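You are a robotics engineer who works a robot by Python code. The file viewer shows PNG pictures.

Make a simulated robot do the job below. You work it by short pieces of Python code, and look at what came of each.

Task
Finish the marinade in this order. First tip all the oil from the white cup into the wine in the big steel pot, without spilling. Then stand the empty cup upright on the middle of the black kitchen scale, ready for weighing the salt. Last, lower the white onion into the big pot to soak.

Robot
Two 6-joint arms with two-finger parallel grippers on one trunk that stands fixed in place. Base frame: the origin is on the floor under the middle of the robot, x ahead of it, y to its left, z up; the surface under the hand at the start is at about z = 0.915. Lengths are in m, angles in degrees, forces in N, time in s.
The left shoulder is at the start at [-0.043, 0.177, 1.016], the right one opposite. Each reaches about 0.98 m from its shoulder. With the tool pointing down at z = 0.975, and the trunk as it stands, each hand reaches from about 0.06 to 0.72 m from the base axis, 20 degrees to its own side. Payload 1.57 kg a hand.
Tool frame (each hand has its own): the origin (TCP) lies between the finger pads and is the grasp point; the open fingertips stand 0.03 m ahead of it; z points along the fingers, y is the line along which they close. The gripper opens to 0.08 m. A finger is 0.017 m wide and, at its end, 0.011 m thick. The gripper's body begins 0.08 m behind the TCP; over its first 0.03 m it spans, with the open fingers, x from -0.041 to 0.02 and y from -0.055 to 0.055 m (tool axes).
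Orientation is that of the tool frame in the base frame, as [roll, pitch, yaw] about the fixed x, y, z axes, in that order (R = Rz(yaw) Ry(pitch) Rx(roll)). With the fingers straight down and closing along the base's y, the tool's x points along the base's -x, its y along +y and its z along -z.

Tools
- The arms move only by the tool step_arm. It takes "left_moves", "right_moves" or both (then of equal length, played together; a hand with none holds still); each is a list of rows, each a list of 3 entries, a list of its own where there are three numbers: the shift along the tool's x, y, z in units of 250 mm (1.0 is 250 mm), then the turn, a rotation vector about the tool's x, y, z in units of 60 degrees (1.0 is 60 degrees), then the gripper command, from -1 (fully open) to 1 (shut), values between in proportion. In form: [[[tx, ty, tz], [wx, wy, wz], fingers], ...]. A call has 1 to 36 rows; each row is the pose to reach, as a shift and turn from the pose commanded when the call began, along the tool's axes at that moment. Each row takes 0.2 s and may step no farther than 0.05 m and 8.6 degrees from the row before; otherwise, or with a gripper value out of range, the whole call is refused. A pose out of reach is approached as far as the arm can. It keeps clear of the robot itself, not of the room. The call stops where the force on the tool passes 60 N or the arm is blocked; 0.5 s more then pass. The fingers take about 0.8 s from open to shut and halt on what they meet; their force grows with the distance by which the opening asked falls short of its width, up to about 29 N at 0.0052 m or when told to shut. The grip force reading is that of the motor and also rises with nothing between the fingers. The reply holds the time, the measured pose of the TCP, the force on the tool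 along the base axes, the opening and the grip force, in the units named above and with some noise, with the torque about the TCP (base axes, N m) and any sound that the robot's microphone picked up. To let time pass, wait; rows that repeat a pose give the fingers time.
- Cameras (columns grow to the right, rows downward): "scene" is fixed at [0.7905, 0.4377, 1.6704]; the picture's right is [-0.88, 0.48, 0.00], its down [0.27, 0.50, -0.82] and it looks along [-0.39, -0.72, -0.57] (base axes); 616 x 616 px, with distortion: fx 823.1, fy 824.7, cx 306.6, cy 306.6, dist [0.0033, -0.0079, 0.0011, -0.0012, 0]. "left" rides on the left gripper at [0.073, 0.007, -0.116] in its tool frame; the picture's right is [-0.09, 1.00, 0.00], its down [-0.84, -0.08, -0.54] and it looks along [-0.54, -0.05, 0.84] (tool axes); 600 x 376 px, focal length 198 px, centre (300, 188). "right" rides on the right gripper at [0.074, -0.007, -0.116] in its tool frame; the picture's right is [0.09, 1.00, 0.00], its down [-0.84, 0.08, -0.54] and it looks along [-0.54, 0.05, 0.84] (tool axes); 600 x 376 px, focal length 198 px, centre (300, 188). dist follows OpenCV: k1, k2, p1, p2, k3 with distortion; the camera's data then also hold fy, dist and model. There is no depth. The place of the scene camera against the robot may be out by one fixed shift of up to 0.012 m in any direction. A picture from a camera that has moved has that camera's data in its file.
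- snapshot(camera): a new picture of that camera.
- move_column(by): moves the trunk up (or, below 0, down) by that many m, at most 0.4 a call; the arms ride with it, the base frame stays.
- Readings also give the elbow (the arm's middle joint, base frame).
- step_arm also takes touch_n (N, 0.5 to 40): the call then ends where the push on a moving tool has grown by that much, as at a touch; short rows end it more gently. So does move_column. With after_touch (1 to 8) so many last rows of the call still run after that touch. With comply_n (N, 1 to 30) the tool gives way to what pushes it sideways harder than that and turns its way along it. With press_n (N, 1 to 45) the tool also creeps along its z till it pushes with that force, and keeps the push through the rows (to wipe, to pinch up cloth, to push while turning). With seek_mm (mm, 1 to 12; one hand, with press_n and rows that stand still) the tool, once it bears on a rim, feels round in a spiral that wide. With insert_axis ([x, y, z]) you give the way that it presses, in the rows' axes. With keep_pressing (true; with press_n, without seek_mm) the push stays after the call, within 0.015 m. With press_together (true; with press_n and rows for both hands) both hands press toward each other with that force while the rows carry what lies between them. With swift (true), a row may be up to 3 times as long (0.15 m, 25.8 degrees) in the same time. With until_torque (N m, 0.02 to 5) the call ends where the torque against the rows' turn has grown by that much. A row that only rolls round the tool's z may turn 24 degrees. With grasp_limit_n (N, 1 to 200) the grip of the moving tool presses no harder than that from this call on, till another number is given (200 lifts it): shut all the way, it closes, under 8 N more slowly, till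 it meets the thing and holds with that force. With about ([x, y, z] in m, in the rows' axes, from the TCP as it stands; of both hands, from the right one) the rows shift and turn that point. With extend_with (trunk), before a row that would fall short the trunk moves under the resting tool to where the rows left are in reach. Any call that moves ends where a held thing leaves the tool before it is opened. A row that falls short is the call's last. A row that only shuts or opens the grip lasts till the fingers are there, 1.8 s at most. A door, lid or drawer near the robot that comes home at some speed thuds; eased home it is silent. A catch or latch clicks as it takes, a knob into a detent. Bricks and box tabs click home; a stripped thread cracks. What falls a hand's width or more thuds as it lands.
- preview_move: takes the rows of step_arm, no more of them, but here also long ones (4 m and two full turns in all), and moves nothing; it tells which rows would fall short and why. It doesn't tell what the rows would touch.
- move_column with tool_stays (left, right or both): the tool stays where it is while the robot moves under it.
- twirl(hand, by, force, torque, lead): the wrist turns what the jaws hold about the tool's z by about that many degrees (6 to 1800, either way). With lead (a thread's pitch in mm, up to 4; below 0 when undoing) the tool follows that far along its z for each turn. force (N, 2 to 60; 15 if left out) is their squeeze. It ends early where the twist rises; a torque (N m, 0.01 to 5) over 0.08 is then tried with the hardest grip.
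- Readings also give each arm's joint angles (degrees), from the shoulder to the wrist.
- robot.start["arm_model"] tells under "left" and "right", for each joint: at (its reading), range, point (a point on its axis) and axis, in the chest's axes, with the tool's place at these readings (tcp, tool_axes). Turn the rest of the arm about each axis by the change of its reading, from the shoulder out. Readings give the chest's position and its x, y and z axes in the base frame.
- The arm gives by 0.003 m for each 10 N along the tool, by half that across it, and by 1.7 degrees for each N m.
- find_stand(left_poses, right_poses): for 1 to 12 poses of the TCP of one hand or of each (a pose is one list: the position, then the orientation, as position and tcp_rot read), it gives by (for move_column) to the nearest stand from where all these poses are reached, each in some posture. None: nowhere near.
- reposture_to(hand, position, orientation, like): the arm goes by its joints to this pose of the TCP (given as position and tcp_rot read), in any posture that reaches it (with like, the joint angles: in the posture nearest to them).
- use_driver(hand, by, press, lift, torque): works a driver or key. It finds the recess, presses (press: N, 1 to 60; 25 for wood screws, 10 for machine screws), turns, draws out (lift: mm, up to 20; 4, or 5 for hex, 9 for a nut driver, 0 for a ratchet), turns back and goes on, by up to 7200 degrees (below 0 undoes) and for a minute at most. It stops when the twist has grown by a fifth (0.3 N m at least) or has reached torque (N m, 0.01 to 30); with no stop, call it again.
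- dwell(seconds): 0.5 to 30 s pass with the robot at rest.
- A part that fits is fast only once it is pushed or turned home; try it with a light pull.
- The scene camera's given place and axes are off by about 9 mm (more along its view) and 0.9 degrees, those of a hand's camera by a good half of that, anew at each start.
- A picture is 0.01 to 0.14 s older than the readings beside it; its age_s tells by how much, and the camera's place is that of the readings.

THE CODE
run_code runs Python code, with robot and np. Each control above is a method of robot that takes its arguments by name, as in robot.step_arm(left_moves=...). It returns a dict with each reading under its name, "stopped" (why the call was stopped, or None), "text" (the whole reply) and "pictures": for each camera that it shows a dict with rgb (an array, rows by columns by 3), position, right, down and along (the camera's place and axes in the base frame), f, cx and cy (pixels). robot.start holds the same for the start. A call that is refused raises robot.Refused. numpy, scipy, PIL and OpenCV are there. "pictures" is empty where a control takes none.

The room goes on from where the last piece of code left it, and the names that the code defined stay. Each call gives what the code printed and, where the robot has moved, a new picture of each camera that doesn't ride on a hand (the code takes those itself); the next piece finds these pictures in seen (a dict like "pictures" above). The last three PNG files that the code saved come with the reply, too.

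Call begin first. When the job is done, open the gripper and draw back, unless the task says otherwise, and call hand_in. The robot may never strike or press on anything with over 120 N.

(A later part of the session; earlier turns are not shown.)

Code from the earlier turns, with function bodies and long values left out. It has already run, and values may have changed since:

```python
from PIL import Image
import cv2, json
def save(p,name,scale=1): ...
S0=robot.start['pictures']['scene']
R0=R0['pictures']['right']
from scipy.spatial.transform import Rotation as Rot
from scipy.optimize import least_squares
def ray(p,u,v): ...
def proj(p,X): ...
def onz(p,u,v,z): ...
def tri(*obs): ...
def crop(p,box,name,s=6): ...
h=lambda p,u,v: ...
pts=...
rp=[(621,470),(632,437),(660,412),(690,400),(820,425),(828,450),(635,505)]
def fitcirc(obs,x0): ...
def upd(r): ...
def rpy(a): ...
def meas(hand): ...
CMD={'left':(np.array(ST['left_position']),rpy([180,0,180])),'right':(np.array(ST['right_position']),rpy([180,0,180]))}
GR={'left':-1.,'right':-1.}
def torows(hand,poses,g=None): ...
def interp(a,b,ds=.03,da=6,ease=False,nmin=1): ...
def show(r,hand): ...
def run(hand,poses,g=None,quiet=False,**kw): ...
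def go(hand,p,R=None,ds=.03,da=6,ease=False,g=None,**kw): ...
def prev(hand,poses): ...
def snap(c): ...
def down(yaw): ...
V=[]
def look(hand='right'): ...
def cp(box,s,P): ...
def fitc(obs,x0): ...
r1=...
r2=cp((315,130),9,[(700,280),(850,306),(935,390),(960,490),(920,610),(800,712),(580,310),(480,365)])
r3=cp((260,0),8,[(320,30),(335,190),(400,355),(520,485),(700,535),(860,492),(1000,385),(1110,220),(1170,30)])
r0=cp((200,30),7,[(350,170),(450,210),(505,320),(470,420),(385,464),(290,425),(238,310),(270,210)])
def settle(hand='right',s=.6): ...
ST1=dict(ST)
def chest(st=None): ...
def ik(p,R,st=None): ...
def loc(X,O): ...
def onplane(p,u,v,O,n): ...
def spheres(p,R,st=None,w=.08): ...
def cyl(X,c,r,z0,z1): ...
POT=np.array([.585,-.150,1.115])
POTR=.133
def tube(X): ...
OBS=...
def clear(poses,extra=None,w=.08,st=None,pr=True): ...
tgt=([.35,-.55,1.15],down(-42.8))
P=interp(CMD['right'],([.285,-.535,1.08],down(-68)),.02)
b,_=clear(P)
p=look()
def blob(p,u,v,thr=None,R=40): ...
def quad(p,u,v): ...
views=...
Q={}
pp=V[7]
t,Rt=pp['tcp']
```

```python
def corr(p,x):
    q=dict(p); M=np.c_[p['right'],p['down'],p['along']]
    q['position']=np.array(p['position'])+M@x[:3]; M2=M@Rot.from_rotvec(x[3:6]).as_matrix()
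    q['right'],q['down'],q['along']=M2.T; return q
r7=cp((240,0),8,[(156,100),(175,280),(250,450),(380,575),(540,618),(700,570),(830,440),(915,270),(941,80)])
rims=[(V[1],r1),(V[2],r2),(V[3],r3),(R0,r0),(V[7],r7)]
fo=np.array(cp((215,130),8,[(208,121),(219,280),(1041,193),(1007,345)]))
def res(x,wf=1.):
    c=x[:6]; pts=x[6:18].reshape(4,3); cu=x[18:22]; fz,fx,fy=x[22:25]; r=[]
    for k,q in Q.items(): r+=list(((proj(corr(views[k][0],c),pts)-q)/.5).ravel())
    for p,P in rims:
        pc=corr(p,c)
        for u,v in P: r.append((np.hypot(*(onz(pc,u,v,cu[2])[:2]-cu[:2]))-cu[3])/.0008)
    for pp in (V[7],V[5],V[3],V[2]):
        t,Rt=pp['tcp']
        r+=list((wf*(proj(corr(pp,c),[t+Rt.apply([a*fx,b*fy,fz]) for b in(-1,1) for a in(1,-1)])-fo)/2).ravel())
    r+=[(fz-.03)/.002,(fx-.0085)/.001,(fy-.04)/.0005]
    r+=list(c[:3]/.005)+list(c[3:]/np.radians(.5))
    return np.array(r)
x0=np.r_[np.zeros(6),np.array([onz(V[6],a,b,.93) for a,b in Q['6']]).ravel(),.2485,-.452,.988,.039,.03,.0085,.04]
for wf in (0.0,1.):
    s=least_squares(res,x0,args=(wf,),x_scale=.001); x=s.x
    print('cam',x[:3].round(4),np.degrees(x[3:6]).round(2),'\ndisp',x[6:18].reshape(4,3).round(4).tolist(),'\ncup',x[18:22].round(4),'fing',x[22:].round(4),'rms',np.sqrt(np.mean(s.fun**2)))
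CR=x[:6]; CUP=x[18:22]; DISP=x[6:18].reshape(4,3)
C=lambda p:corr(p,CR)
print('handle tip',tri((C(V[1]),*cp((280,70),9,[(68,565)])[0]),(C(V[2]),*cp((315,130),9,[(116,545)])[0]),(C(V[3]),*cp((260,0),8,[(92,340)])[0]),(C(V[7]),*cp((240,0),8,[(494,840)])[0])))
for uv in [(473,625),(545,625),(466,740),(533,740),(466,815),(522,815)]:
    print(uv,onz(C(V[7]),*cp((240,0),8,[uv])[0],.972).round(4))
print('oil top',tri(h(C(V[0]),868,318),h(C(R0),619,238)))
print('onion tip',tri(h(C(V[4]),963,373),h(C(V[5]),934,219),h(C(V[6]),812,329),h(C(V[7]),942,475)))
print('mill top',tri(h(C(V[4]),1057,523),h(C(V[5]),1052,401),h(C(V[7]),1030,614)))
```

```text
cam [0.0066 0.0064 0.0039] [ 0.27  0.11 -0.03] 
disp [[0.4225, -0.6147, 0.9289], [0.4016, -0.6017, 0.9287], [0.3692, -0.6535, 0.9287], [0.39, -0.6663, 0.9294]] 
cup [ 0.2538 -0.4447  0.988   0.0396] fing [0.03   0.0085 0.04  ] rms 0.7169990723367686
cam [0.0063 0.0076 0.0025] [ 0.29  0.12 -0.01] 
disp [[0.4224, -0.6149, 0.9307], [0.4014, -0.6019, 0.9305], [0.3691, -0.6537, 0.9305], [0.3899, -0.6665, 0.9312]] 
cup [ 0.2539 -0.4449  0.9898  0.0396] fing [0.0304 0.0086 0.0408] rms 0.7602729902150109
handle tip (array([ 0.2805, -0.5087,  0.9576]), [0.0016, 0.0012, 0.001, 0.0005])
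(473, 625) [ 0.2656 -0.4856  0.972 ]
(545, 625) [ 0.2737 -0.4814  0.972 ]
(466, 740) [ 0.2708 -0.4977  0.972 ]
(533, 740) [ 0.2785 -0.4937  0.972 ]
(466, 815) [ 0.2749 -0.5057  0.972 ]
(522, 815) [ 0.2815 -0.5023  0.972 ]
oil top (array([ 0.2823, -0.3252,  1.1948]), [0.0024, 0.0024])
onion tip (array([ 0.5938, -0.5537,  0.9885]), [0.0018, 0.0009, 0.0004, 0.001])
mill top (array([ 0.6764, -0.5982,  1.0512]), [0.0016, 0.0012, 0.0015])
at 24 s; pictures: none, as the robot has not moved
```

```python
qs=quad(S0,210,290); 
t,Rt=np.array(ST1['right_position']),rpy(ST1['right_tcp_rot'])
known=[(DISP[i],qs[i]) for i in range(4)]+[([.5938,-.5537,.9885],(102,316)),([.6764,-.5982,1.0512],(29.5,279)),([.2823,-.3252,1.1948],(374.7,215.5)),
 (t+Rt.apply([0,-.0455,.03]),(172.5,205)),(t+Rt.apply([0,.0455,.03]),(148.3,232.3))]
rs=cp((280,190),5,[(186,530),(215,482),(290,460),(215,580),(300,606)])
def res2(c):
    p=corr(S0,c); r=[]
    for X,uv in known: r+=list((proj(p,X)[0]-uv)/1.2)
    for u,v in rs: r.append((np.hypot(*(onz(p,u,v,CUP[2])[:2]-CUP[:2]))-CUP[3])/.002)
    return np.r_[r,c[:3]/.009,c[3:]/np.radians(.9)]
s=least_squares(res2,np.zeros(6),x_scale=.001); CS=s.x; print(CS[:3].round(4),np.degrees(CS[3:]).round(2),s.fun.round(1))
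SC=lambda p:corr(p,CS)
v0p=[(822,462),(860,446),(910,446),(955,465),(969,495),(955,530)]
print('pot',fitcirc([(SC(S0),pts),(C(R0),rp),(C(V[0]),v0p)],[.5,0,1.1,.12]))
print('wine top',tri(h(SC(S0),88,890),h(C(V[0]),1000,745)))
hd=np.array([np.cos(np.radians(-67.6)),np.sin(np.radians(-67.6)),0]); 
def rect(p,O,a,b,ra,rb,s=6000):
    A,B=np.meshgrid(np.arange(*ra,1/s),np.arange(rb[1],rb[0],-1/s))
    X=O+A[...,None]*a+B[...,None]*b; uv=proj(p,X.reshape(-1,3)).reshape(*A.shape,2).astype(np.float32)
    im=cv2.remap(p['rgb'],uv[...,0],uv[...,1],cv2.INTER_CUBIC)
    return im
ims=[]
for p in (SC(S0),C(V[2])):
    im=rect(p,np.r_[CUP[:2],0],hd,np.array([0,0,1.]),(0,.09),(.90,1.01)).copy()
    for a in np.arange(0,.09,.01): cv2.line(im,(int(a*6000),0),(int(a*6000),im.shape[0]),(0,255,0),1); cv2.putText(im,'%d'%round(a*1000),(int(a*6000)+2,12),0,.4,(255,255,0))
    for z in np.arange(.9,1.01,.01): y=int((1.01-z)*6000); cv2.line(im,(0,y),(im.shape[1],y),(0,255,0),1); cv2.putText(im,'%.2f'%z,(2,y-2),0,.4,(255,255,0))
    ims.append(im)
Image.fromarray(np.hstack(ims)).save('a.png')
```

```text
[ 0.0032 -0.0099 -0.015 ] [-0.02 -0.22 -1.24] [-0.1 -0.  -0.2  0.3  0.1  0.3  0.2 -0.4 -0.5  0.8 -0.2  0.3  0.6 -1.3
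  0.4 -0.4  0.5 -0.1 -0.8 -0.1  0.4 -0.  -0.   0.4 -1.1 -1.7 -0.  -0.2
 -1.4]
pot (array([ 0.5853, -0.1478,  1.1155,  0.1327]), array([-0.0013, -0.0004,  0.0009,  0.0009, -0.0024, -0.0035,  0.0031,
        0.0054,  0.0036,  0.0003, -0.0018, -0.0031,  0.0026,  0.0048,
        0.0029, -0.0019, -0.004 , -0.0032, -0.0022, -0.0028,  0.0033,
       -0.0023, -0.0046, -0.001 ,  0.0068]))
wine top (array([0.7546, 0.0063, 1.2894]), [0.001, 0.001])
at 24 s; pictures: a.png
```

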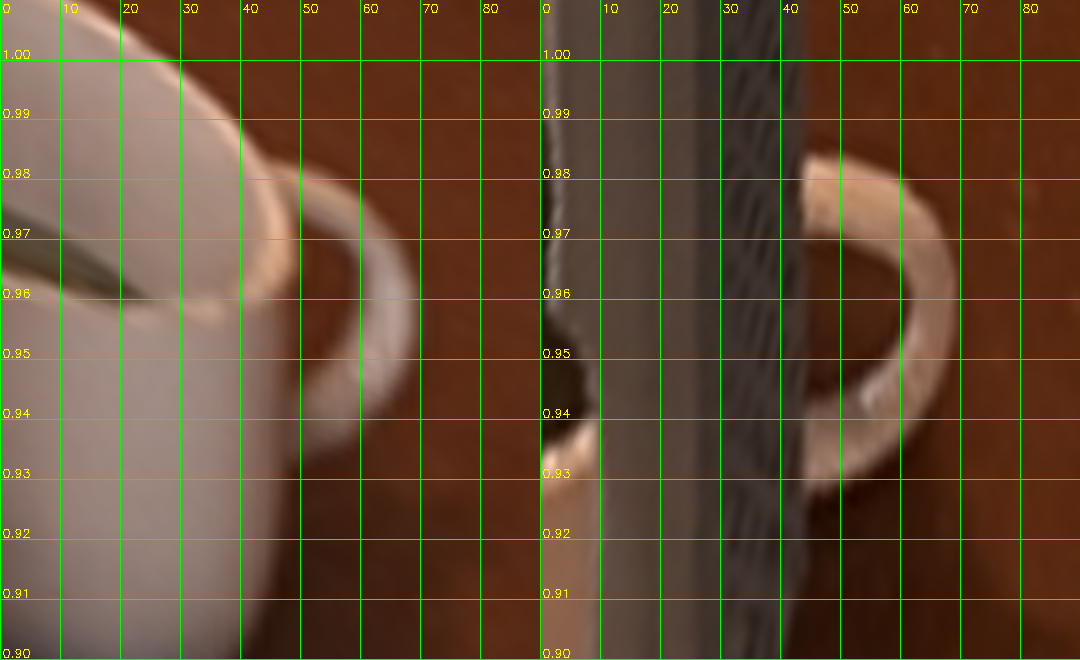

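```python
POT=np.array([.5853,-.1478,1.1155])
OBS['oil']=lambda X:min(cyl(X,(.282,-.326),.031,.9,1.12),cyl(X,(.282,-.326),.016,.9,1.197))
OBS['mill']=lambda X:cyl(X,(.676,-.598),.028,.9,1.06)
go('left',[.22,.33,1.37],down(0))
al=np.radians(15)
Rct=Rot.from_matrix(np.c_[[np.cos(al),0,np.sin(al)],[0,-1,0],[np.sin(al),0,-np.cos(al)]])  # tool in cup frame
Pct=np.array([-.0565,0,.043])
def Rcup(psi,th=0): return Rot.from_euler('z',psi,degrees=True)*Rot.from_euler('y',th,degrees=True)
def tool_from_cup(pt,psi,th=0,ref=(0,0,0)):
    Rc=Rcup(psi,th); return (np.array(pt)+Rc.apply(Pct-np.array(ref)),Rc*Rct)
LIP=(.0396,0,.075)
cupS=[(Rct.inv().apply(np.array([0,0,z])-Pct),r,'cup') for z,r in((.03,.037),(.045,.040))]+[(Rct.inv().apply(np.array([.036*np.cos(a),.036*np.sin(a),.071])-Pct),.005,'cuprim') for a in np.linspace(0,6.28,13)]
G=tool_from_cup([CUP[0],CUP[1],.915],112.4)
print(G[0],G[1].as_euler('xyz',degrees=True))
pre=(G[0]-.075*G[1].apply([0,0,1]),G[1])
P=interp(CMD['right'],pre)+interp(pre,G); clear(P,w=.04); prev('right',[pre,G])
psi=120; hv=Rcup(psi).apply([1,0,0]); lat=Rcup(psi).apply([0,1,0])
def pour(th):
    a=np.interp(th,[0,42,90,125],[.055,-.025,-.035,-.04]); l=np.interp(th,[0,42],[.03,.015])
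    z=np.interp(th,[0,20,45,80,100,125],[.115,.075,.005,-.005,.012,.045])
    return tool_from_cup(POT+a*hv+l*lat+[0,0,z],psi,th,LIP)
W1=tool_from_cup([CUP[0]+.01,CUP[1]-.015,.96],112.4); W2=tool_from_cup([.33,-.46,1.16],112.4); W3=tool_from_cup([.46,-.32,1.165],116)
ways=[G,W1,W2,W3,pour(0)]
for a,b in zip(ways,ways[1:]): clear(interp(a,b,.02),cupS,w=.01)
for th in range(0,126,12): print(th,end=' '); clear([pour(th)],cupS,w=.01)
clear([pour(125)],cupS,w=.01)
prev('right',ways+[pour(t) for t in range(10,126,10)]);
```

```text
t 27.0 stop None pos [0.2193, 0.3321, 1.3687] rot [-179.9, -0.1, 180.0] F [0.8, 1.0, 0.6] T [0.01, -0.05, 0.03] w 0.0796 gf 0.0 q [38.7, -8.2, 0.0, 38.9, 4.0, 85.4, -38.9] elb [-0.0398, 0.1458, 1.3663]
   > left joints allow a turn about the tool's z of: [130.0, -210.0]
[ 0.27540288 -0.49713504  0.958     ] [180.  -15.  112.4]
{'oil': (0.059, 'motor', 5), 'pot': (0.265, 'motor', 5), 'wine': (0.574, 'motor', 5), 'mill': (0.298, 'body', 2), 'counter': (0.012, 'finger', 5)} Dmax 0.475 q last [ 49.7  18.6 117.8   9.2 100.4] q6 range 91.0 100.6
every row is in reach
{'oil': (0.054, 'cuprim', 0), 'pot': (0.268, 'motor', 0), 'wine': (0.575, 'motor', 0), 'mill': (0.292, 'body', 2), 'counter': (0.008, 'cup', 0)} Dmax 0.462 q last [ 50.4  17.8 109.1   9.1 100.5] q6 range 100.4 100.5
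{'oil': (0.062, 'cuprim', 1), 'pot': (0.24, 'cup', 9), 'wine': (0.541, 'cuprim', 10), 'mill': (0.285, 'body', 3), 'counter': (0.056, 'cup', 0)} Dmax 0.61 q last [46.7 23.9 68.7  9.8 99.9] q6 range 99.9 100.4
{'oil': (0.071, 'cup', 2), 'pot': (0.074, 'cup', 9), 'wine': (0.35, 'cup', 9), 'mill': (0.286, 'finger', 6), 'counter': (0.238, 'cup', 0)} Dmax 0.641 q last [26.1 32.5 59.9 11.9 96.4] q6 range 96.4 99.6
{'oil': (0.025, 'hub', 6), 'pot': (0.039, 'cup', 4), 'wine': (0.166, 'cup', 9), 'mill': (0.297, 'finger', 0), 'counter': (-0.005, 'rod', 9)} Dmax 0.676 q last [ 6.8 48.3 48.3 12.7 93. ] q6 range 93.0 96.1
0 {'oil': (0.035, 'hub', 0), 'pot': (0.082, 'cup', 0), 'wine': (0.166, 'cup', 0), 'mill': (0.374, 'body', 0), 'counter': (-0.005, 'rod', 0)} Dmax 0.676 q last [ 6.8 48.3 48.3 12.7 93. ] q6 range 93.0 93.0
12 {'oil': (0.042, 'hub', 0), 'pot': (0.069, 'finger', 0), 'wine': (0.166, 'cuprim', 0), 'mill': (0.364, 'finger', 0), 'counter': (-0.002, 'rod', 0)} Dmax 0.673 q last [ 5.2 47.7 47.7  3.  85.7] q6 range 85.7 85.7
24 {'oil': (0.049, 'hub', 0), 'pot': (0.05, 'finger', 0), 'wine': (0.167, 'cuprim', 0), 'mill': (0.338, 'finger', 0), 'counter': (-0.003, 'rod', 0)} Dmax 0.66 q last [ 3.1 47.8 47.8 -7.3 79.1] q6 range 79.1 79.1
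36 {'oil': (0.098, 'rod', 0), 'pot': (0.021, 'cup', 0), 'wine': (0.17, 'cuprim', 0), 'mill': (0.315, 'finger', 0), 'counter': (0.181, 'cup', 0)} Dmax 0.638 q last [  0.7  34.7  64.7 -18.6  73.7] q6 range 73.7 73.7
48 {'oil': (0.126, 'rod', 0), 'pot': (0.006, 'cup', 0), 'wine': (0.162, 'body', 0), 'mill': (0.307, 'finger', 0), 'counter': (0.167, 'cup', 0)} Dmax 0.609 q last [ -2.6  28.6  74.  -31.2  70.3] q6 range 70.3 70.3
60 {'oil': (0.149, 'rod', 0), 'pot': (0.006, 'cup', 0), 'wine': (0.152, 'body', 0), 'mill': (0.313, 'cup', 0), 'counter': (0.176, 'cup', 0)} Dmax 0.584 q last [ -6.8  24.   79.5 -44.7  69.5] q6 range 69.5 69.5
72 {'oil': (0.166, 'rod', 0), 'pot': (0.01, 'cup', 0), 'wine': (0.142, 'body', 0), 'mill': (0.316, 'cup', 0), 'counter': (0.185, 'cup', 0)} Dmax 0.558 q last [-10.9  20.9  85.7 -58.2  70.8] q6 range 70.8 70.8
84 {'oil': (0.175, 'rod', 0), 'pot': (0.02, 'cup', 0), 'wine': (0.136, 'body', 0), 'mill': (0.322, 'cup', 0), 'counter': (0.195, 'cup', 0)} Dmax 0.533 q last [-14.5  19.4  91.9 -71.3  73.6] q6 range 73.6 73.6
96 {'oil': (0.179, 'rod', 0), 'pot': (0.037, 'cup', 0), 'wine': (0.133, 'body', 0), 'mill': (0.333, 'cup', 0), 'counter': (0.208, 'cuprim', 0)} Dmax 0.513 q last [-17.6  19.   97.2 -83.9  77. ] q6 range 77.0 77.0
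108 {'oil': (0.179, 'rod', 0), 'pot': (0.04, 'cam', 0), 'wine': (0.132, 'body', 0), 'mill': (0.347, 'cup', 0), 'counter': (0.218, 'cam', 0)} Dmax 0.495 q last [-19.8  19.7 102.6 -96.1  80.3] q6 range 80.3 80.3
120 {'oil': (0.177, 'rod', 0), 'pot': (0.035, 'cam', 0), 'wine': (0.132, 'body', 0), 'mill': (0.364, 'cup', 0), 'counter': (0.209, 'cam', 0)} Dmax 0.481 q last [ -21.    21.3  108.  -108.1   82.9] q6 range 82.9 82.9
{'oil': (0.174, 'rod', 0), 'pot': (0.032, 'wrist', 0), 'wine': (0.132, 'body', 0), 'mill': (0.37, 'cup', 0), 'counter': (0.206, 'cam', 0)} Dmax 0.475 q last [ -21.2   22.3  110.3 -113.1   83.8] q6 range 83.8 83.8
right hand would fall short: row 5, 6, 7 (row 5: the arm is stretched; short by 0.062 m and 1.0 degrees; another posture of the arm reaches the last pose; with extend_with the robot looks for a place from which the rows are in reach)
at 27 s; pictures: scene
```

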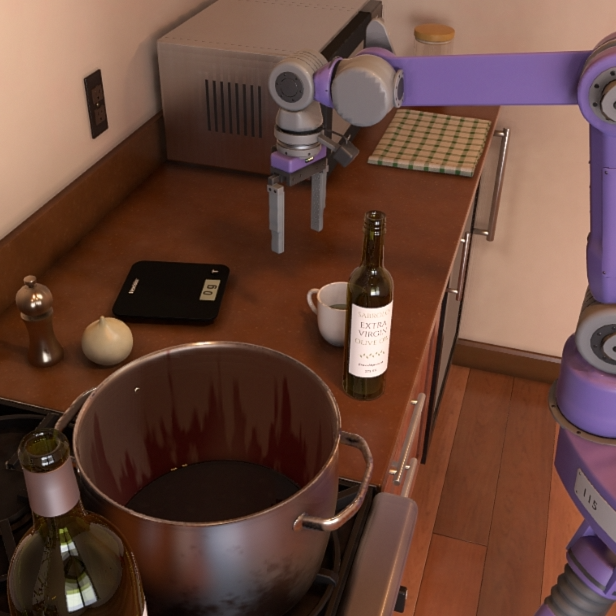

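```python
psi=105; hv=Rcup(psi).apply([1,0,0]); lat=Rcup(psi).apply([0,1,0])
from scipy.interpolate import PchipInterpolator as PI
fa=PI([0,45,90,125],[.035,-.012,-.03,-.04]); fl=PI([0,25,48,125],[.095,.055,.025,.015]); fz=PI([0,20,45,72,92,125],[.112,.088,.04,.014,.012,.046])
def pour(th): return tool_from_cup(POT+fa(th)*hv+fl(th)*lat+[0,0,fz(th)],psi,th,LIP)
W1=tool_from_cup([CUP[0]+.005,CUP[1]-.012,.96],112.4); W2=tool_from_cup([.29,-.46,1.165],112.4); W3=tool_from_cup([.41,-.33,1.175],110)
ways=[G,W1,W2,W3,pour(0)]
for a,b in zip(ways,ways[1:]): clear(interp(a,b,.02),cupS,w=.01)
for th in list(range(0,126,12))+[125]: print(th,end=' '); clear([pour(th)],cupS,w=.01)
prev('right',ways+[pour(t) for t in range(10,126,10)]);
run('right',interp(CMD['right'],pre,.015),g=-.1); settle(); p=look()
pc=C(p); im=cv2.resize(p['rgb'],None,fx=2,fy=2,interpolation=cv2.INTER_CUBIC)
def mark(im,pc,X,s=2,col=(0,255,0),off=(0,0)):
    for u,v in proj(pc,X): cv2.circle(im,(int(round((u-off[0]+.5)*s)),int(round((v-off[1]+.5)*s))),1,col,-1)
circ=lambda c,r,n=36:np.array([[c[0]+r*np.cos(a),c[1]+r*np.sin(a),c[2]] for a in np.linspace(0,6.283,n)])
mark(im,pc,circ(CUP[:3],CUP[3])); mark(im,pc,[np.r_[CUP[:2],.957]+hd*(.04+.027*np.cos(a))+[0,0,.024*np.sin(a)] for a in np.linspace(0,1.57,8)],col=(255,0,0))
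Image.fromarray(im).save('a.png')
```

```text
{'oil': (0.054, 'cuprim', 0), 'pot': (0.269, 'motor', 0), 'wine': (0.575, 'motor', 0), 'mill': (0.298, 'body', 2), 'counter': (0.008, 'cup', 0)} Dmax 0.457 q last [ 50.6  17.  109.5   9.1 100.5] q6 range 100.4 100.5
{'oil': (0.061, 'cuprim', 4), 'pot': (0.261, 'cup', 6), 'wine': (0.568, 'cup', 10), 'mill': (0.297, 'body', 0), 'counter': (0.057, 'cup', 0)} Dmax 0.592 q last [ 50.   18.3  70.9   9.2 100.4] q6 range 100.4 100.5
{'oil': (0.043, 'cup', 4), 'pot': (0.11, 'cup', 8), 'wine': (0.392, 'cup', 8), 'mill': (0.319, 'finger', 7), 'counter': (0.244, 'cup', 0)} Dmax 0.611 q last [30.6 21.  65.5 12.6 96.4] q6 range 96.4 100.1
{'oil': (0.084, 'cup', 0), 'pot': (0.035, 'cup', 6), 'wine': (0.228, 'cup', 8), 'mill': (0.321, 'body', 0), 'counter': (0.231, 'cup', 8)} Dmax 0.613 q last [12.  23.5 67.2 14.6 91. ] q6 range 91.0 95.9
0 {'oil': (0.147, 'rod', 0), 'pot': (0.039, 'cup', 0), 'wine': (0.228, 'cup', 0), 'mill': (0.369, 'body', 0), 'counter': (0.231, 'cup', 0)} Dmax 0.613 q last [12.  23.5 67.2 14.6 91. ] q6 range 91.0 91.0
12 {'oil': (0.129, 'rod', 0), 'pot': (0.043, 'cup', 0), 'wine': (0.215, 'cuprim', 0), 'mill': (0.362, 'finger', 0), 'counter': (0.227, 'cup', 0)} Dmax 0.628 q last [ 8.7 26.6 62.4  3.7 85.2] q6 range 85.2 85.2
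24 {'oil': (0.122, 'rod', 0), 'pot': (0.042, 'cup', 0), 'wine': (0.204, 'cuprim', 0), 'mill': (0.345, 'finger', 0), 'counter': (0.22, 'cup', 0)} Dmax 0.633 q last [ 4.8 28.3 61.1 -8.1 81. ] q6 range 81.0 81.0
36 {'oil': (0.124, 'rod', 0), 'pot': (0.033, 'cup', 0), 'wine': (0.192, 'cuprim', 0), 'mill': (0.332, 'finger', 0), 'counter': (0.206, 'cup', 0)} Dmax 0.628 q last [  0.4  28.4  64.2 -20.6  78.9] q6 range 78.9 78.9
48 {'oil': (0.133, 'rod', 0), 'pot': (0.026, 'cup', 0), 'wine': (0.185, 'cuprim', 0), 'mill': (0.33, 'finger', 0), 'counter': (0.199, 'cup', 0)} Dmax 0.617 q last [ -4.1  27.3  68.9 -33.4  79. ] q6 range 79.0 79.0
60 {'oil': (0.146, 'rod', 0), 'pot': (0.022, 'cup', 0), 'wine': (0.164, 'wrist', 0), 'mill': (0.326, 'cup', 0), 'counter': (0.197, 'cup', 0)} Dmax 0.599 q last [ -8.4  25.2  75.  -46.2  81.2] q6 range 81.2 81.2
72 {'oil': (0.155, 'rod', 0), 'pot': (0.025, 'cup', 0), 'wine': (0.15, 'wrist', 0), 'mill': (0.327, 'cup', 0), 'counter': (0.201, 'cup', 0)} Dmax 0.582 q last [-12.5  24.4  80.9 -58.6  84.8] q6 range 84.8 84.8
84 {'oil': (0.159, 'rod', 0), 'pot': (0.032, 'cup', 0), 'wine': (0.138, 'body', 0), 'mill': (0.331, 'cup', 0), 'counter': (0.209, 'cup', 0)} Dmax 0.566 q last [-16.   24.7  86.7 -70.7  89. ] q6 range 89.0 89.0
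96 {'oil': (0.161, 'rod', 0), 'pot': (0.042, 'cup', 0), 'wine': (0.126, 'body', 0), 'mill': (0.338, 'cup', 0), 'counter': (0.212, 'cuprim', 0)} Dmax 0.55 q last [-18.8  25.8  93.  -82.6  92.9] q6 range 92.9 92.9
108 {'oil': (0.161, 'rod', 0), 'pot': (0.037, 'cam', 0), 'wine': (0.118, 'body', 0), 'mill': (0.349, 'cup', 0), 'counter': (0.217, 'cam', 0)} Dmax 0.537 q last [-20.6  27.5  98.6 -94.6  96. ] q6 range 96.0 96.0
120 {'oil': (0.161, 'rod', 0), 'pot': (0.034, 'cam', 0), 'wine': (0.114, 'body', 0), 'mill': (0.365, 'cup', 0), 'counter': (0.208, 'cam', 0)} Dmax 0.527 q last [ -21.6   29.4  103.4 -106.6   97.9] q6 range 97.9 97.9
125 {'oil': (0.16, 'rod', 0), 'pot': (0.033, 'wrist', 0), 'wine': (0.113, 'body', 0), 'mill': (0.372, 'cup', 0), 'counter': (0.207, 'cam', 0)} Dmax 0.524 q last [ -21.7   30.1  105.2 -111.7   98.3] q6 range 98.3 98.3
every row is in reach
t 28.3 stop None pos [0.2841, -0.5155, 1.0304] rot [179.8, -14.9, 112.3] F [-0.4, -0.9, -0.1] T [0.01, 0.01, 0.0] w 0.044 gf 0.1 q [51.1, 16.2, 0.0, 104.4, 9.1, 100.4, 16.7] elb [0.0579, -0.2503, 1.3474]
   > right joints allow a turn about the tool's z of: [150.0, -180.0]
at 29 s; pictures: scene, a.png
```

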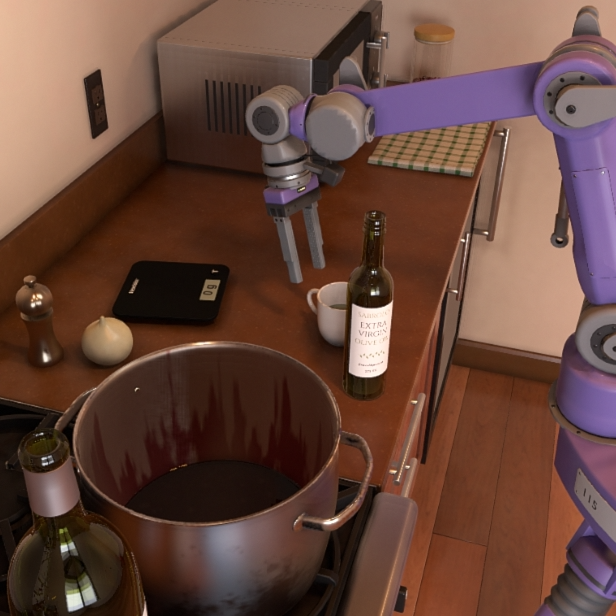

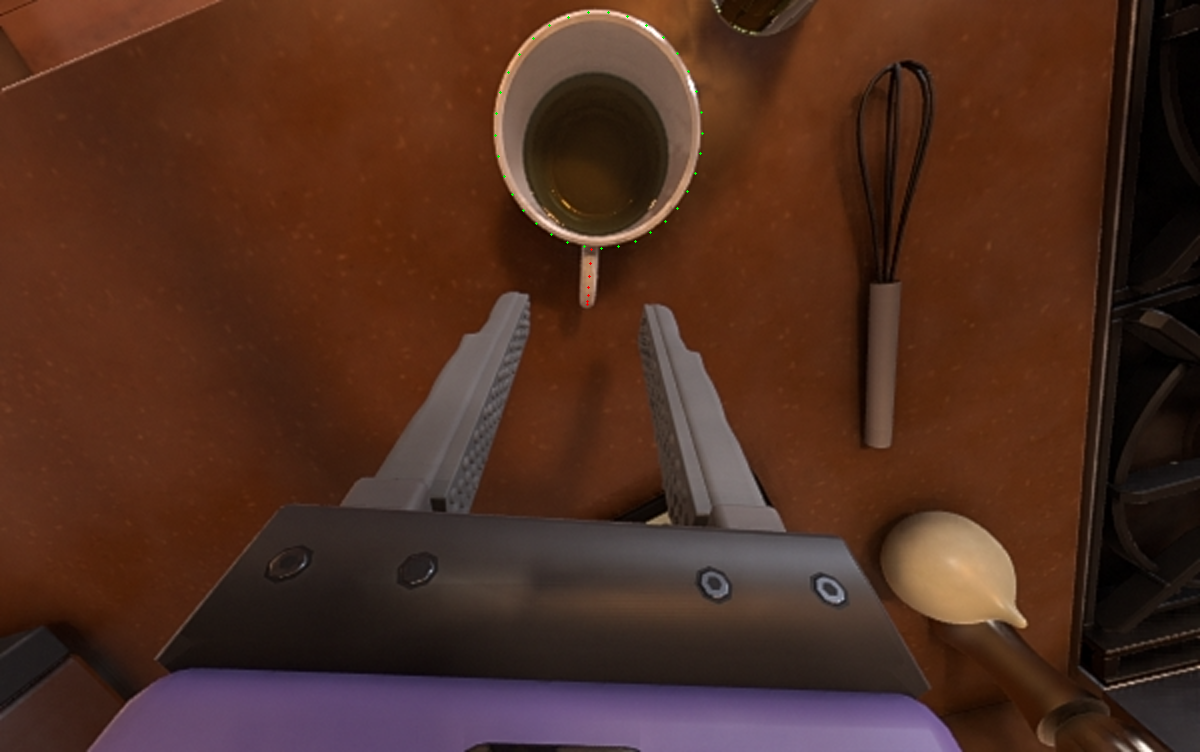

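```python
r=settle(s=1); F0=np.array(r['right_mean force']); print({k:v for k,v in r.items() if 'mean' in k})
G2=(G[0]+G[1].apply([0,-.0005,0]),G[1])
run('right',interp(CMD['right'],G2,.006),g=.2,touch_n=5); r=settle(); show(r,'right'); p=look()
pc=C(p); im=cv2.resize(p['rgb'],None,fx=2,fy=2,interpolation=cv2.INTER_CUBIC)
mark(im,pc,circ(CUP[:3],CUP[3])); Image.fromarray(im).save('a.png')
crop(snap('scene'),(250,220,390,370),'b.png',6)
```

```text
{'left_mean force': [0.08, 0.02, 0.1], 'right_mean force': [-0.11, -0.23, -0.25]}
t 33.2 stop None pos [0.2762, -0.4969, 0.958] rot [179.8, -14.8, 112.3] F [0.0, 0.5, 0.5] T [0.02, 0.0, 0.01] w 0.032 gf 0.0 q [49.8, 18.4, 0.0, 117.7, 9.3, 100.2, 18.1] elb [0.0665, -0.2598, 1.3413]
   > right joints allow a turn about the tool's z of: [150.0, -190.0]
t 33.8 stop None pos [0.2762, -0.497, 0.9583] rot [179.8, -14.8, 112.3] F [0.6, 0.0, 0.2] T [-0.01, 0.02, 0.03] w 0.032 gf 0.0 q [49.8, 18.4, 0.0, 117.7, 9.3, 100.2, 18.1] elb [0.0665, -0.2598, 1.3413]
at 34 s; pictures: scene, a.png, b.png
```

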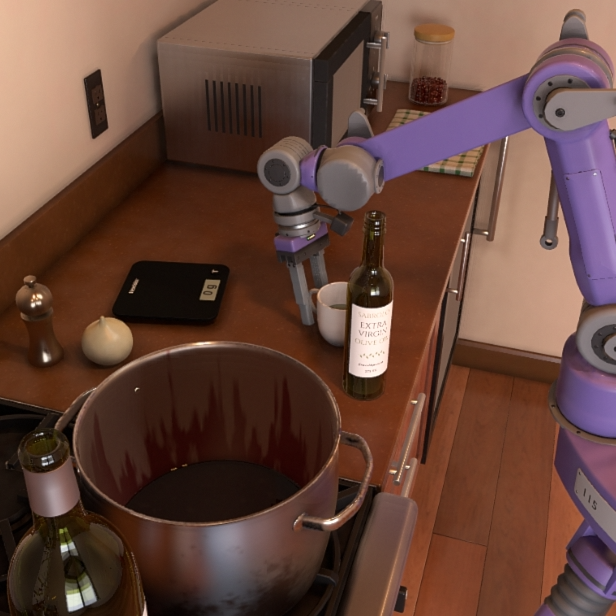

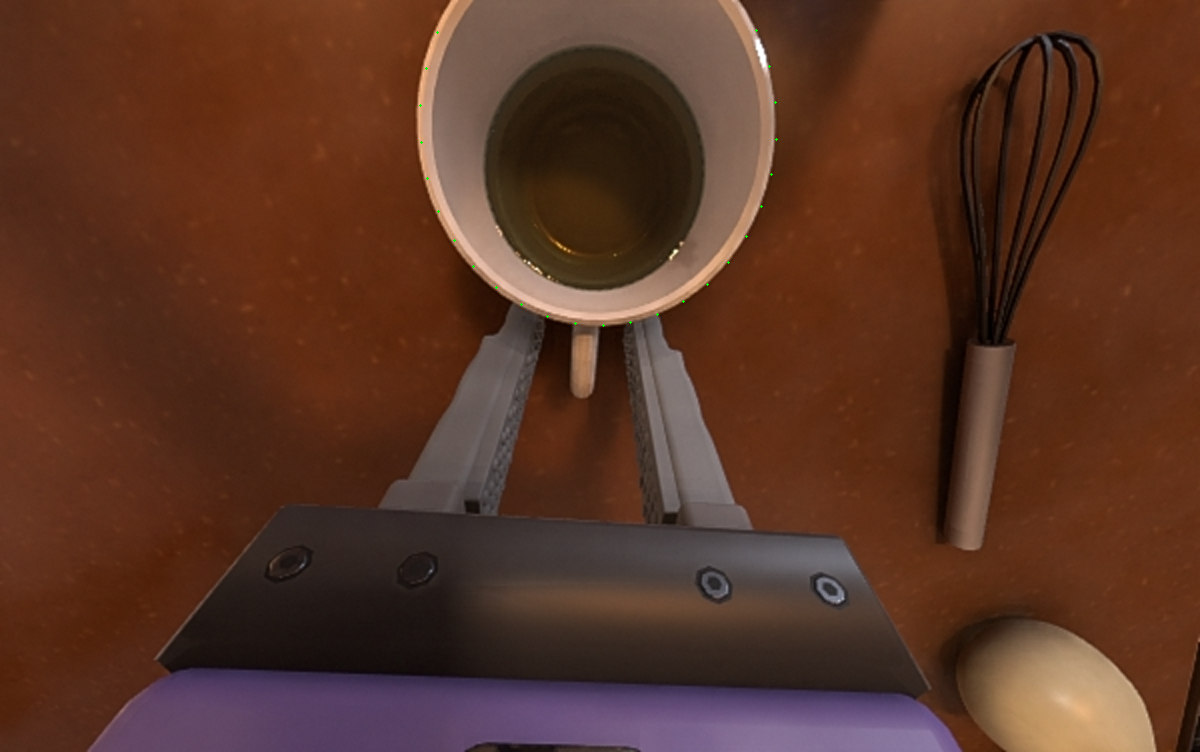

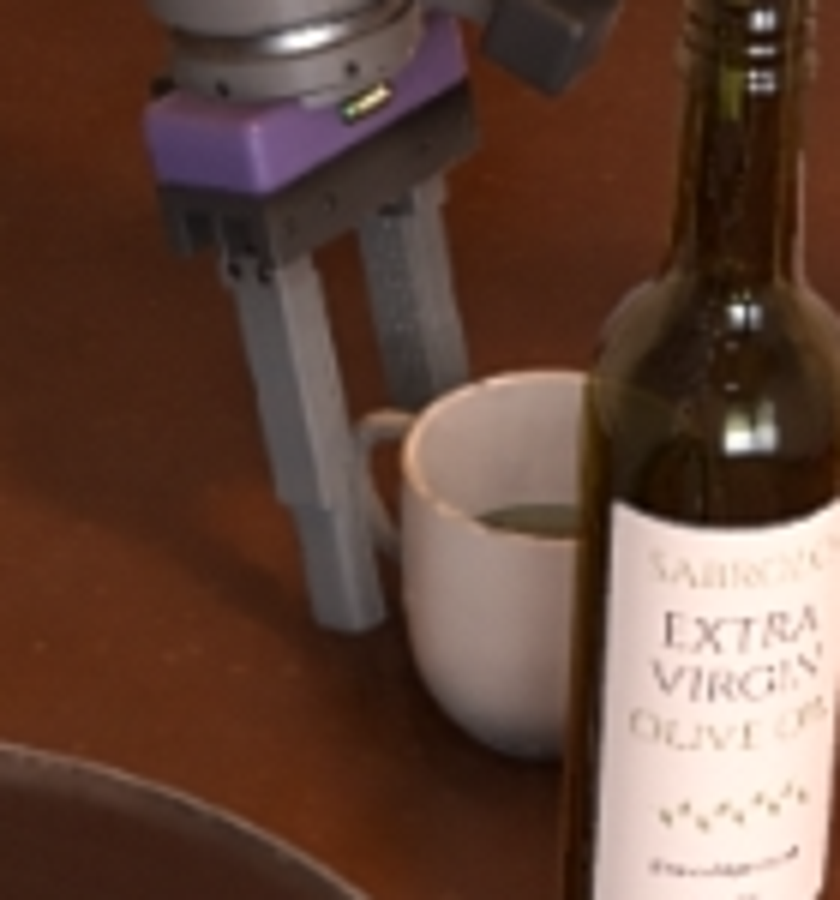

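```python
gs=[.35,.5,.6,.7,.8,.9,1,1,1]
r=run('right',[CMD['right']]*len(gs),g=gs); r=settle(); show(r,'right'); pa=look()
if .004<r['right_gripper_width']<.013:
    go('right',CMD['right'][0]+[0,0,.012],ds=.003); r=settle(s=1.5); show(r,'right'); print(r['right_mean force'])
pb=look()
Image.fromarray(cv2.resize(np.hstack([pa['rgb'][:280,180:420],pb['rgb'][:280,180:420]]),None,fx=2.6,fy=2.6,interpolation=cv2.INTER_CUBIC)).save('a.png')
crop(snap('scene'),(250,220,390,370),'b.png',6)
```

```text
t 36.8 stop None pos [0.2761, -0.4971, 0.9583] rot [179.9, -14.8, 112.3] F [-0.4, -0.1, 0.3] T [-0.02, 0.06, 0.0] w 0.007 gf 28.8 q [49.8, 18.4, 0.0, 117.7, 9.2, 100.2, 18.1] elb [0.0665, -0.2598, 1.3413]
   > right joints allow a turn about the tool's z of: [150.0, -190.0]
t 37.4 stop None pos [0.2761, -0.4971, 0.9583] rot [179.9, -14.8, 112.3] F [-0.3, -0.3, 0.4] T [-0.04, 0.06, 0.01] w 0.007 gf 28.9 q [49.7, 18.4, 0.0, 117.7, 9.2, 100.2, 18.1] elb [0.0665, -0.2598, 1.3413]
t 38.7 stop None pos [0.2754, -0.4982, 0.9693] rot [179.7, -15.2, 112.3] F [0.4, -1.1, -1.5] T [-0.07, -0.01, 0.0] w 0.0082 gf 0.1 q [50.0, 17.7, 0.0, 115.5, 9.5, 100.5, 17.9] elb [0.0669, -0.2553, 1.3449]
   > right joints allow a turn about the tool's z of: [150.0, -190.0]
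t 40.2 stop None pos [0.2752, -0.4981, 0.9696] rot [179.9, -15.3, 112.2] F [0.3, -0.9, 0.1] T [-0.04, 0.05, -0.05] w 0.0072 gf 29.4 q [50.0, 17.7, 0.0, 115.5, 9.4, 100.6, 17.9] elb [0.0669, -0.2553, 1.3449]
[-0.05, 0.05, 0.14]
at 40 s; pictures: scene, a.png, b.png
```

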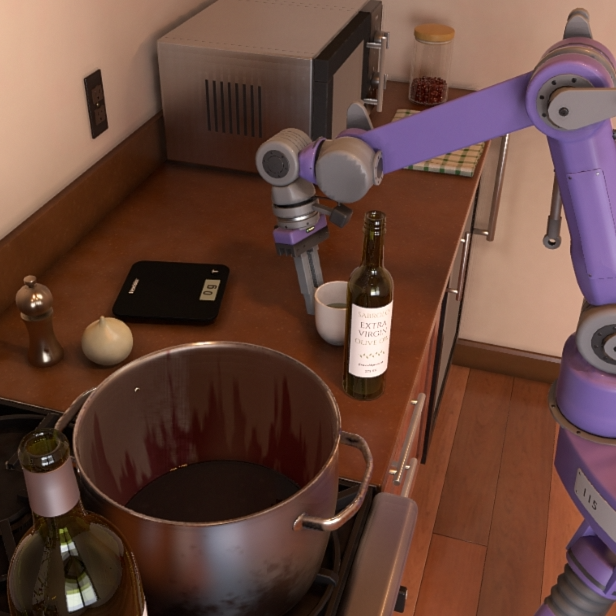

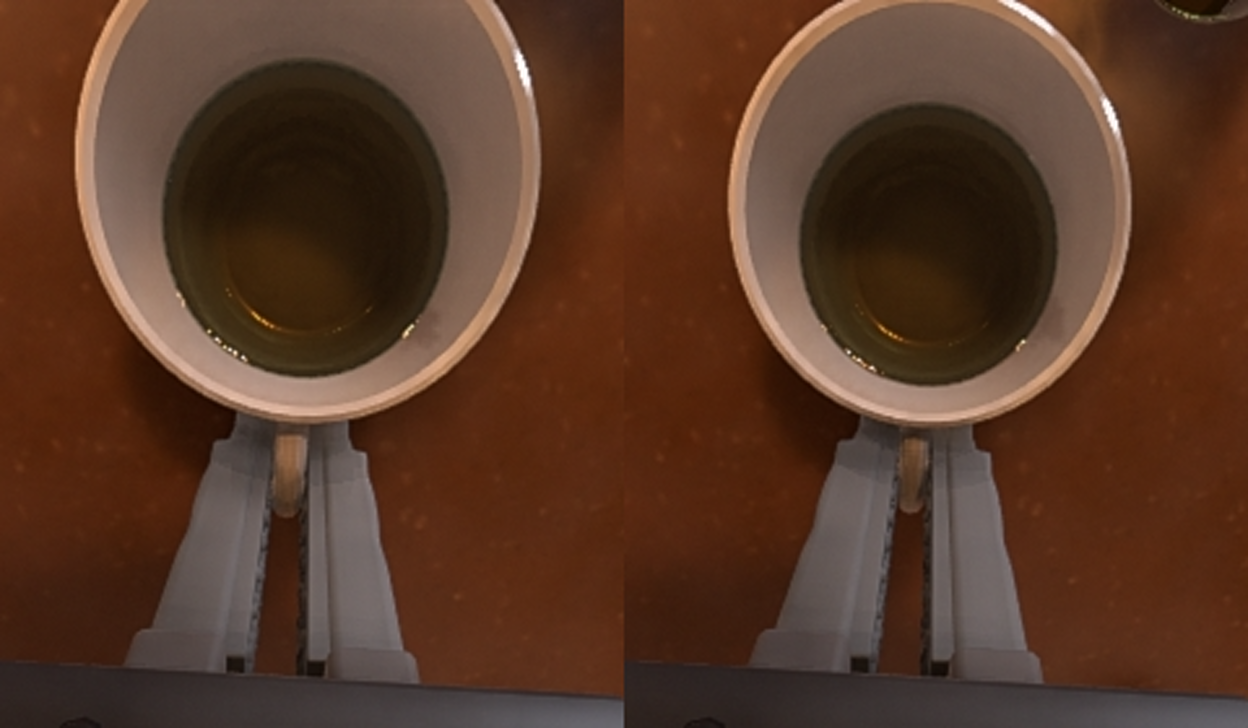

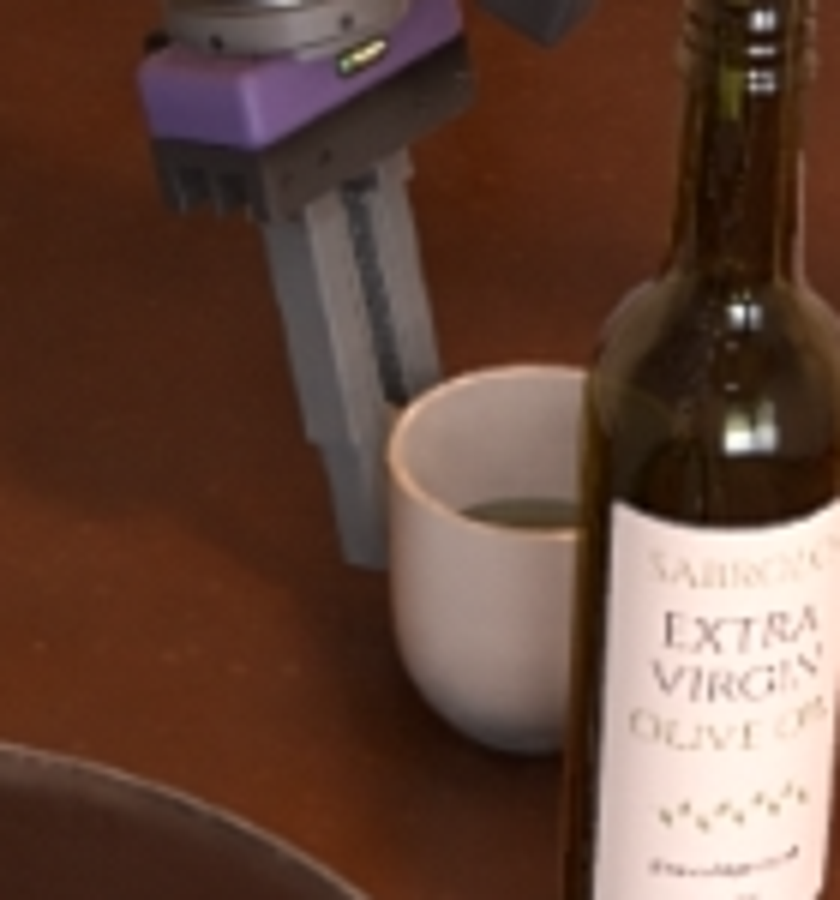

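```python
print(GR, torows('right',[CMD['right']]))
gs=[.8,.6,.4,.2,.2,.2]
r=run('right',[CMD['right']]*len(gs),g=gs); r=settle(); p=look()
def rimfit(p,x0,fix_r=True):
    # bright rim's outer edge along radial rays around the predicted circle
    pc=C(p); g=p['rgb'].astype(np.float32); f=g[...,2]+g[...,1]*.5
    x=np.array(x0,float)
    for it in range(2):
        P=[]
        for a in np.linspace(0,6.283,60,endpoint=False):
            rr=np.linspace(-.006,.008,57)+.0396
            X=np.c_[x[0]+rr*np.cos(a),x[1]+rr*np.sin(a),np.full(len(rr),x[2])]; uv=proj(pc,X)
            if uv[:,1].min()<1: continue
            if abs((a-np.radians(292.4)+np.pi)%(2*np.pi)-np.pi)<np.radians(42): continue
            val=cv2.remap(f,uv[:,0].astype(np.float32)[None],uv[:,1].astype(np.float32)[None],cv2.INTER_LINEAR)[0]
            d=np.convolve(np.gradient(val),np.ones(3)/3,'same'); P.append(uv[np.argmin(d)])
        def ff(y): return [np.hypot(*(onz(pc,u,v,y[2])[:2]-y[:2]))-.0394 for u,v in P]
        s=least_squares(ff,x,loss='soft_l1',f_scale=.0005,x_scale=.001); x=s.x
    return x.round(4),round(float(np.std(s.fun)),5)
print('before',rimfit(V[9],CUP[:3]),'closed',rimfit(pa,CUP[:3]),'lifted',rimfit(pb,CUP[:3]+[.001,-.002,0]),'now',rimfit(p,CUP[:3]+[.001,-.002,0]))
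save(p,'a.png',2)
```

```text
{'left': -1.0, 'right': 1.0} [[[0.0, 0.0, 0.0], [0.0, 0.0, 0.0], 1.0]]
t 42.0 stop None pos [0.275, -0.4977, 0.9689] rot [179.8, -15.2, 112.2] F [-0.3, 0.0, 0.8] T [-0.02, -0.02, 0.0] w 0.0318 gf 0.0 q [50.0, 17.6, 0.0, 115.6, 9.4, 100.4, 17.9] elb [0.0619, -0.2549, 1.344]
   > right joints allow a turn about the tool's z of: [150.0, -190.0]
before (array([ 0.2536, -0.4452,  0.9907]), 0.00011) closed (array([ 0.2536, -0.4454,  0.9907]), 6e-05) lifted (array([ 0.2567, -0.4494,  0.9894]), 9e-05) now (array([ 0.2572, -0.4501,  0.9889]), 9e-05)
at 43 s; pictures: scene, a.png
```

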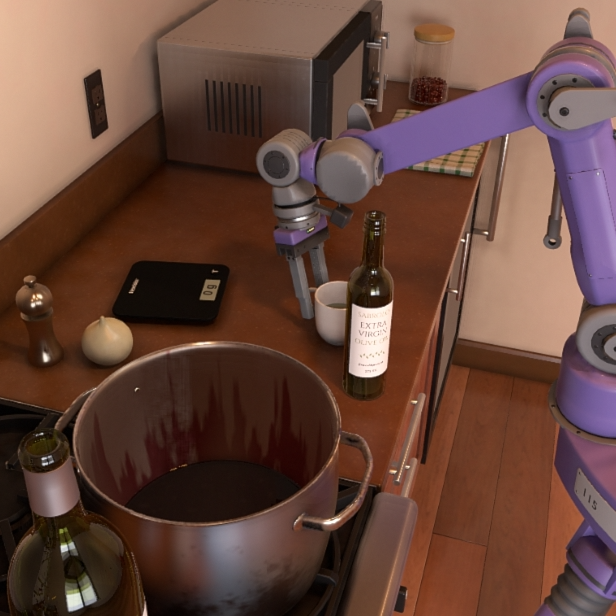

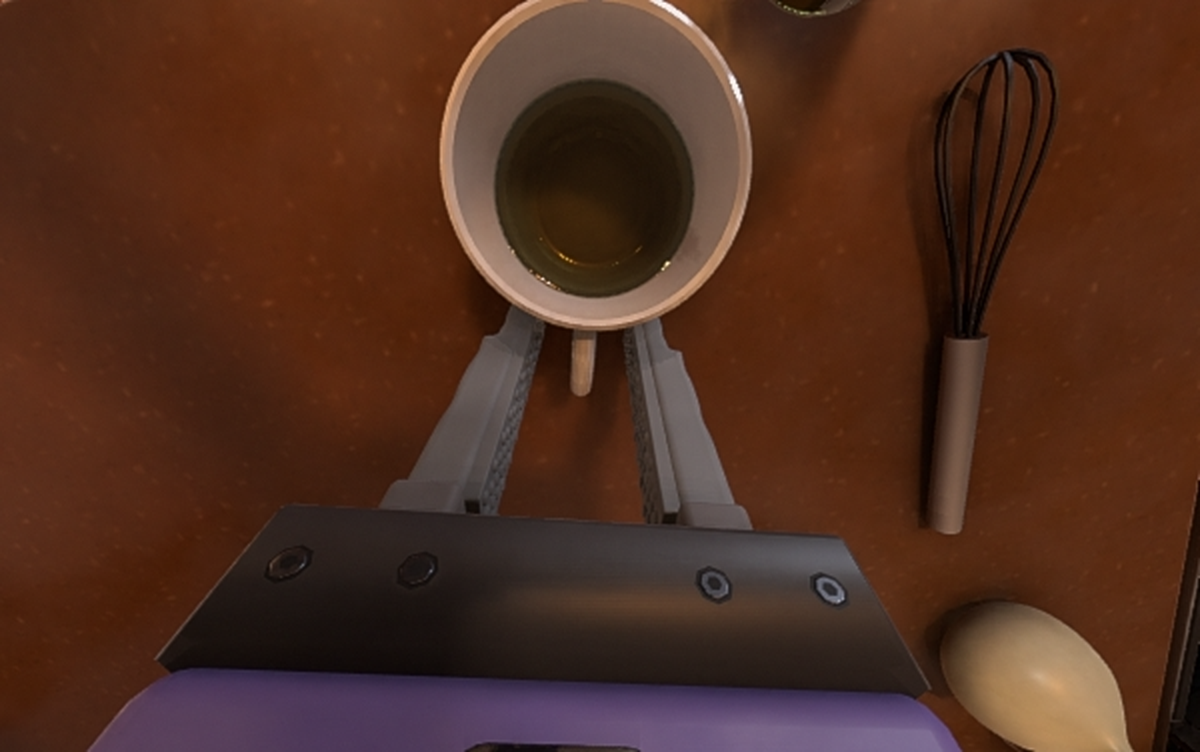

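```python
c2=np.array([.2571,-.4499]); 
for uv in [(584,340),(582,365),(581,388)]:
    X=onz(*h(C(p),*uv),.972); print(np.degrees(np.arctan2(*(X[:2]-c2)[::-1])))
G=tool_from_cup([c2[0],c2[1],.915],112.8)
run('right',interp(CMD['right'],G,.004),touch_n=5); settle()
gs=[.4,.55,.7,.8,.9,1,1,1]
r=run('right',[CMD['right']]*len(gs),g=gs); r=settle(s=1); pa=look()
def incup(p):
    t,Rt=p['tcp']; guess=t+Rt.apply(Rct.inv().apply(np.array([0,0,.075])-Pct))
    X,e=rimfit(p,guess); return X,(Rt.inv().apply(X-t)).round(4),e
print(incup(pa))
for i in range(4):
    r=go('right',CMD['right'][0]+[0,0,.003],ds=.0015,quiet=True); print(r['right_position'],r['right_gripper_width'],r['right_gripper_force'],r['right_ft_force'],r['stopped'])
    if r['right_gripper_force']<20: break
r=settle(s=1.5); show(r,'right'); print(r['right_mean force']); pb=look(); print(incup(pb))
Image.fromarray(cv2.resize(np.hstack([pa['rgb'][:280,180:420],pb['rgb'][:280,180:420]]),None,fx=2.6,fy=2.6,interpolation=cv2.INTER_CUBIC)).save('a.png')
crop(snap('scene'),(250,220,390,370),'b.png',6)
```

```text
-67.62063267018661
-67.6428603592071
-67.39805965121877
t 43.8 stop None pos [0.2798, -0.5031, 0.9577] rot [179.8, -15.0, 112.8] F [0.1, 0.0, -0.4] T [0.03, -0.01, 0.01] w 0.0318 gf 0.0 q [49.8, 19.5, 0.0, 117.2, 9.3, 100.5, 17.5] elb [0.0713, -0.2642, 1.3404]
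   > right joints allow a turn about the tool's z of: [150.0, -190.0]
t 47.4 stop None pos [0.2801, -0.5023, 0.9585] rot [180.0, -15.1, 112.9] F [0.0, -0.5, 1.0] T [0.01, 0.05, 0.06] w 0.0073 gf 24.9 q [49.6, 19.6, 0.0, 117.1, 9.2, 100.5, 17.6] elb [0.0726, -0.2646, 1.3425]
   > right joints allow a turn about the tool's z of: [150.0, -190.0]
(array([ 0.2573, -0.4475,  0.9911]), array([ 0.0658,  0.0003, -0.016 ]), 4e-05)
[0.2804, -0.5027, 0.9607] 0.0073 25.0 [0.1, 0.9, -2.9] None
[0.2801, -0.5023, 0.9633] 0.0073 25.0 [0.4, 0.1, -2.6] None
[0.2797, -0.5037, 0.9665] 0.0073 25.5 [0.8, -0.2, -3.5] None
[0.2814, -0.5039, 0.9693] 0.0073 25.4 [0.9, 0.0, -3.4] None
t 53.6 stop None pos [0.2814, -0.5039, 0.9692] rot [179.9, -14.8, 112.7] F [-0.2, 0.2, -2.5] T [-0.14, -0.05, -0.01] w 0.0073 gf 24.7 q [49.8, 18.5, 0.0, 115.2, 9.2, 100.2, 17.5] elb [0.0682, -0.2609, 1.3432]
[0.07, -0.05, -2.52]
(array([ 0.258 , -0.4493,  1.0017]), array([ 0.0657, -0.0005, -0.0162]), 5e-05)
at 54 s; pictures: scene, a.png, b.png
```

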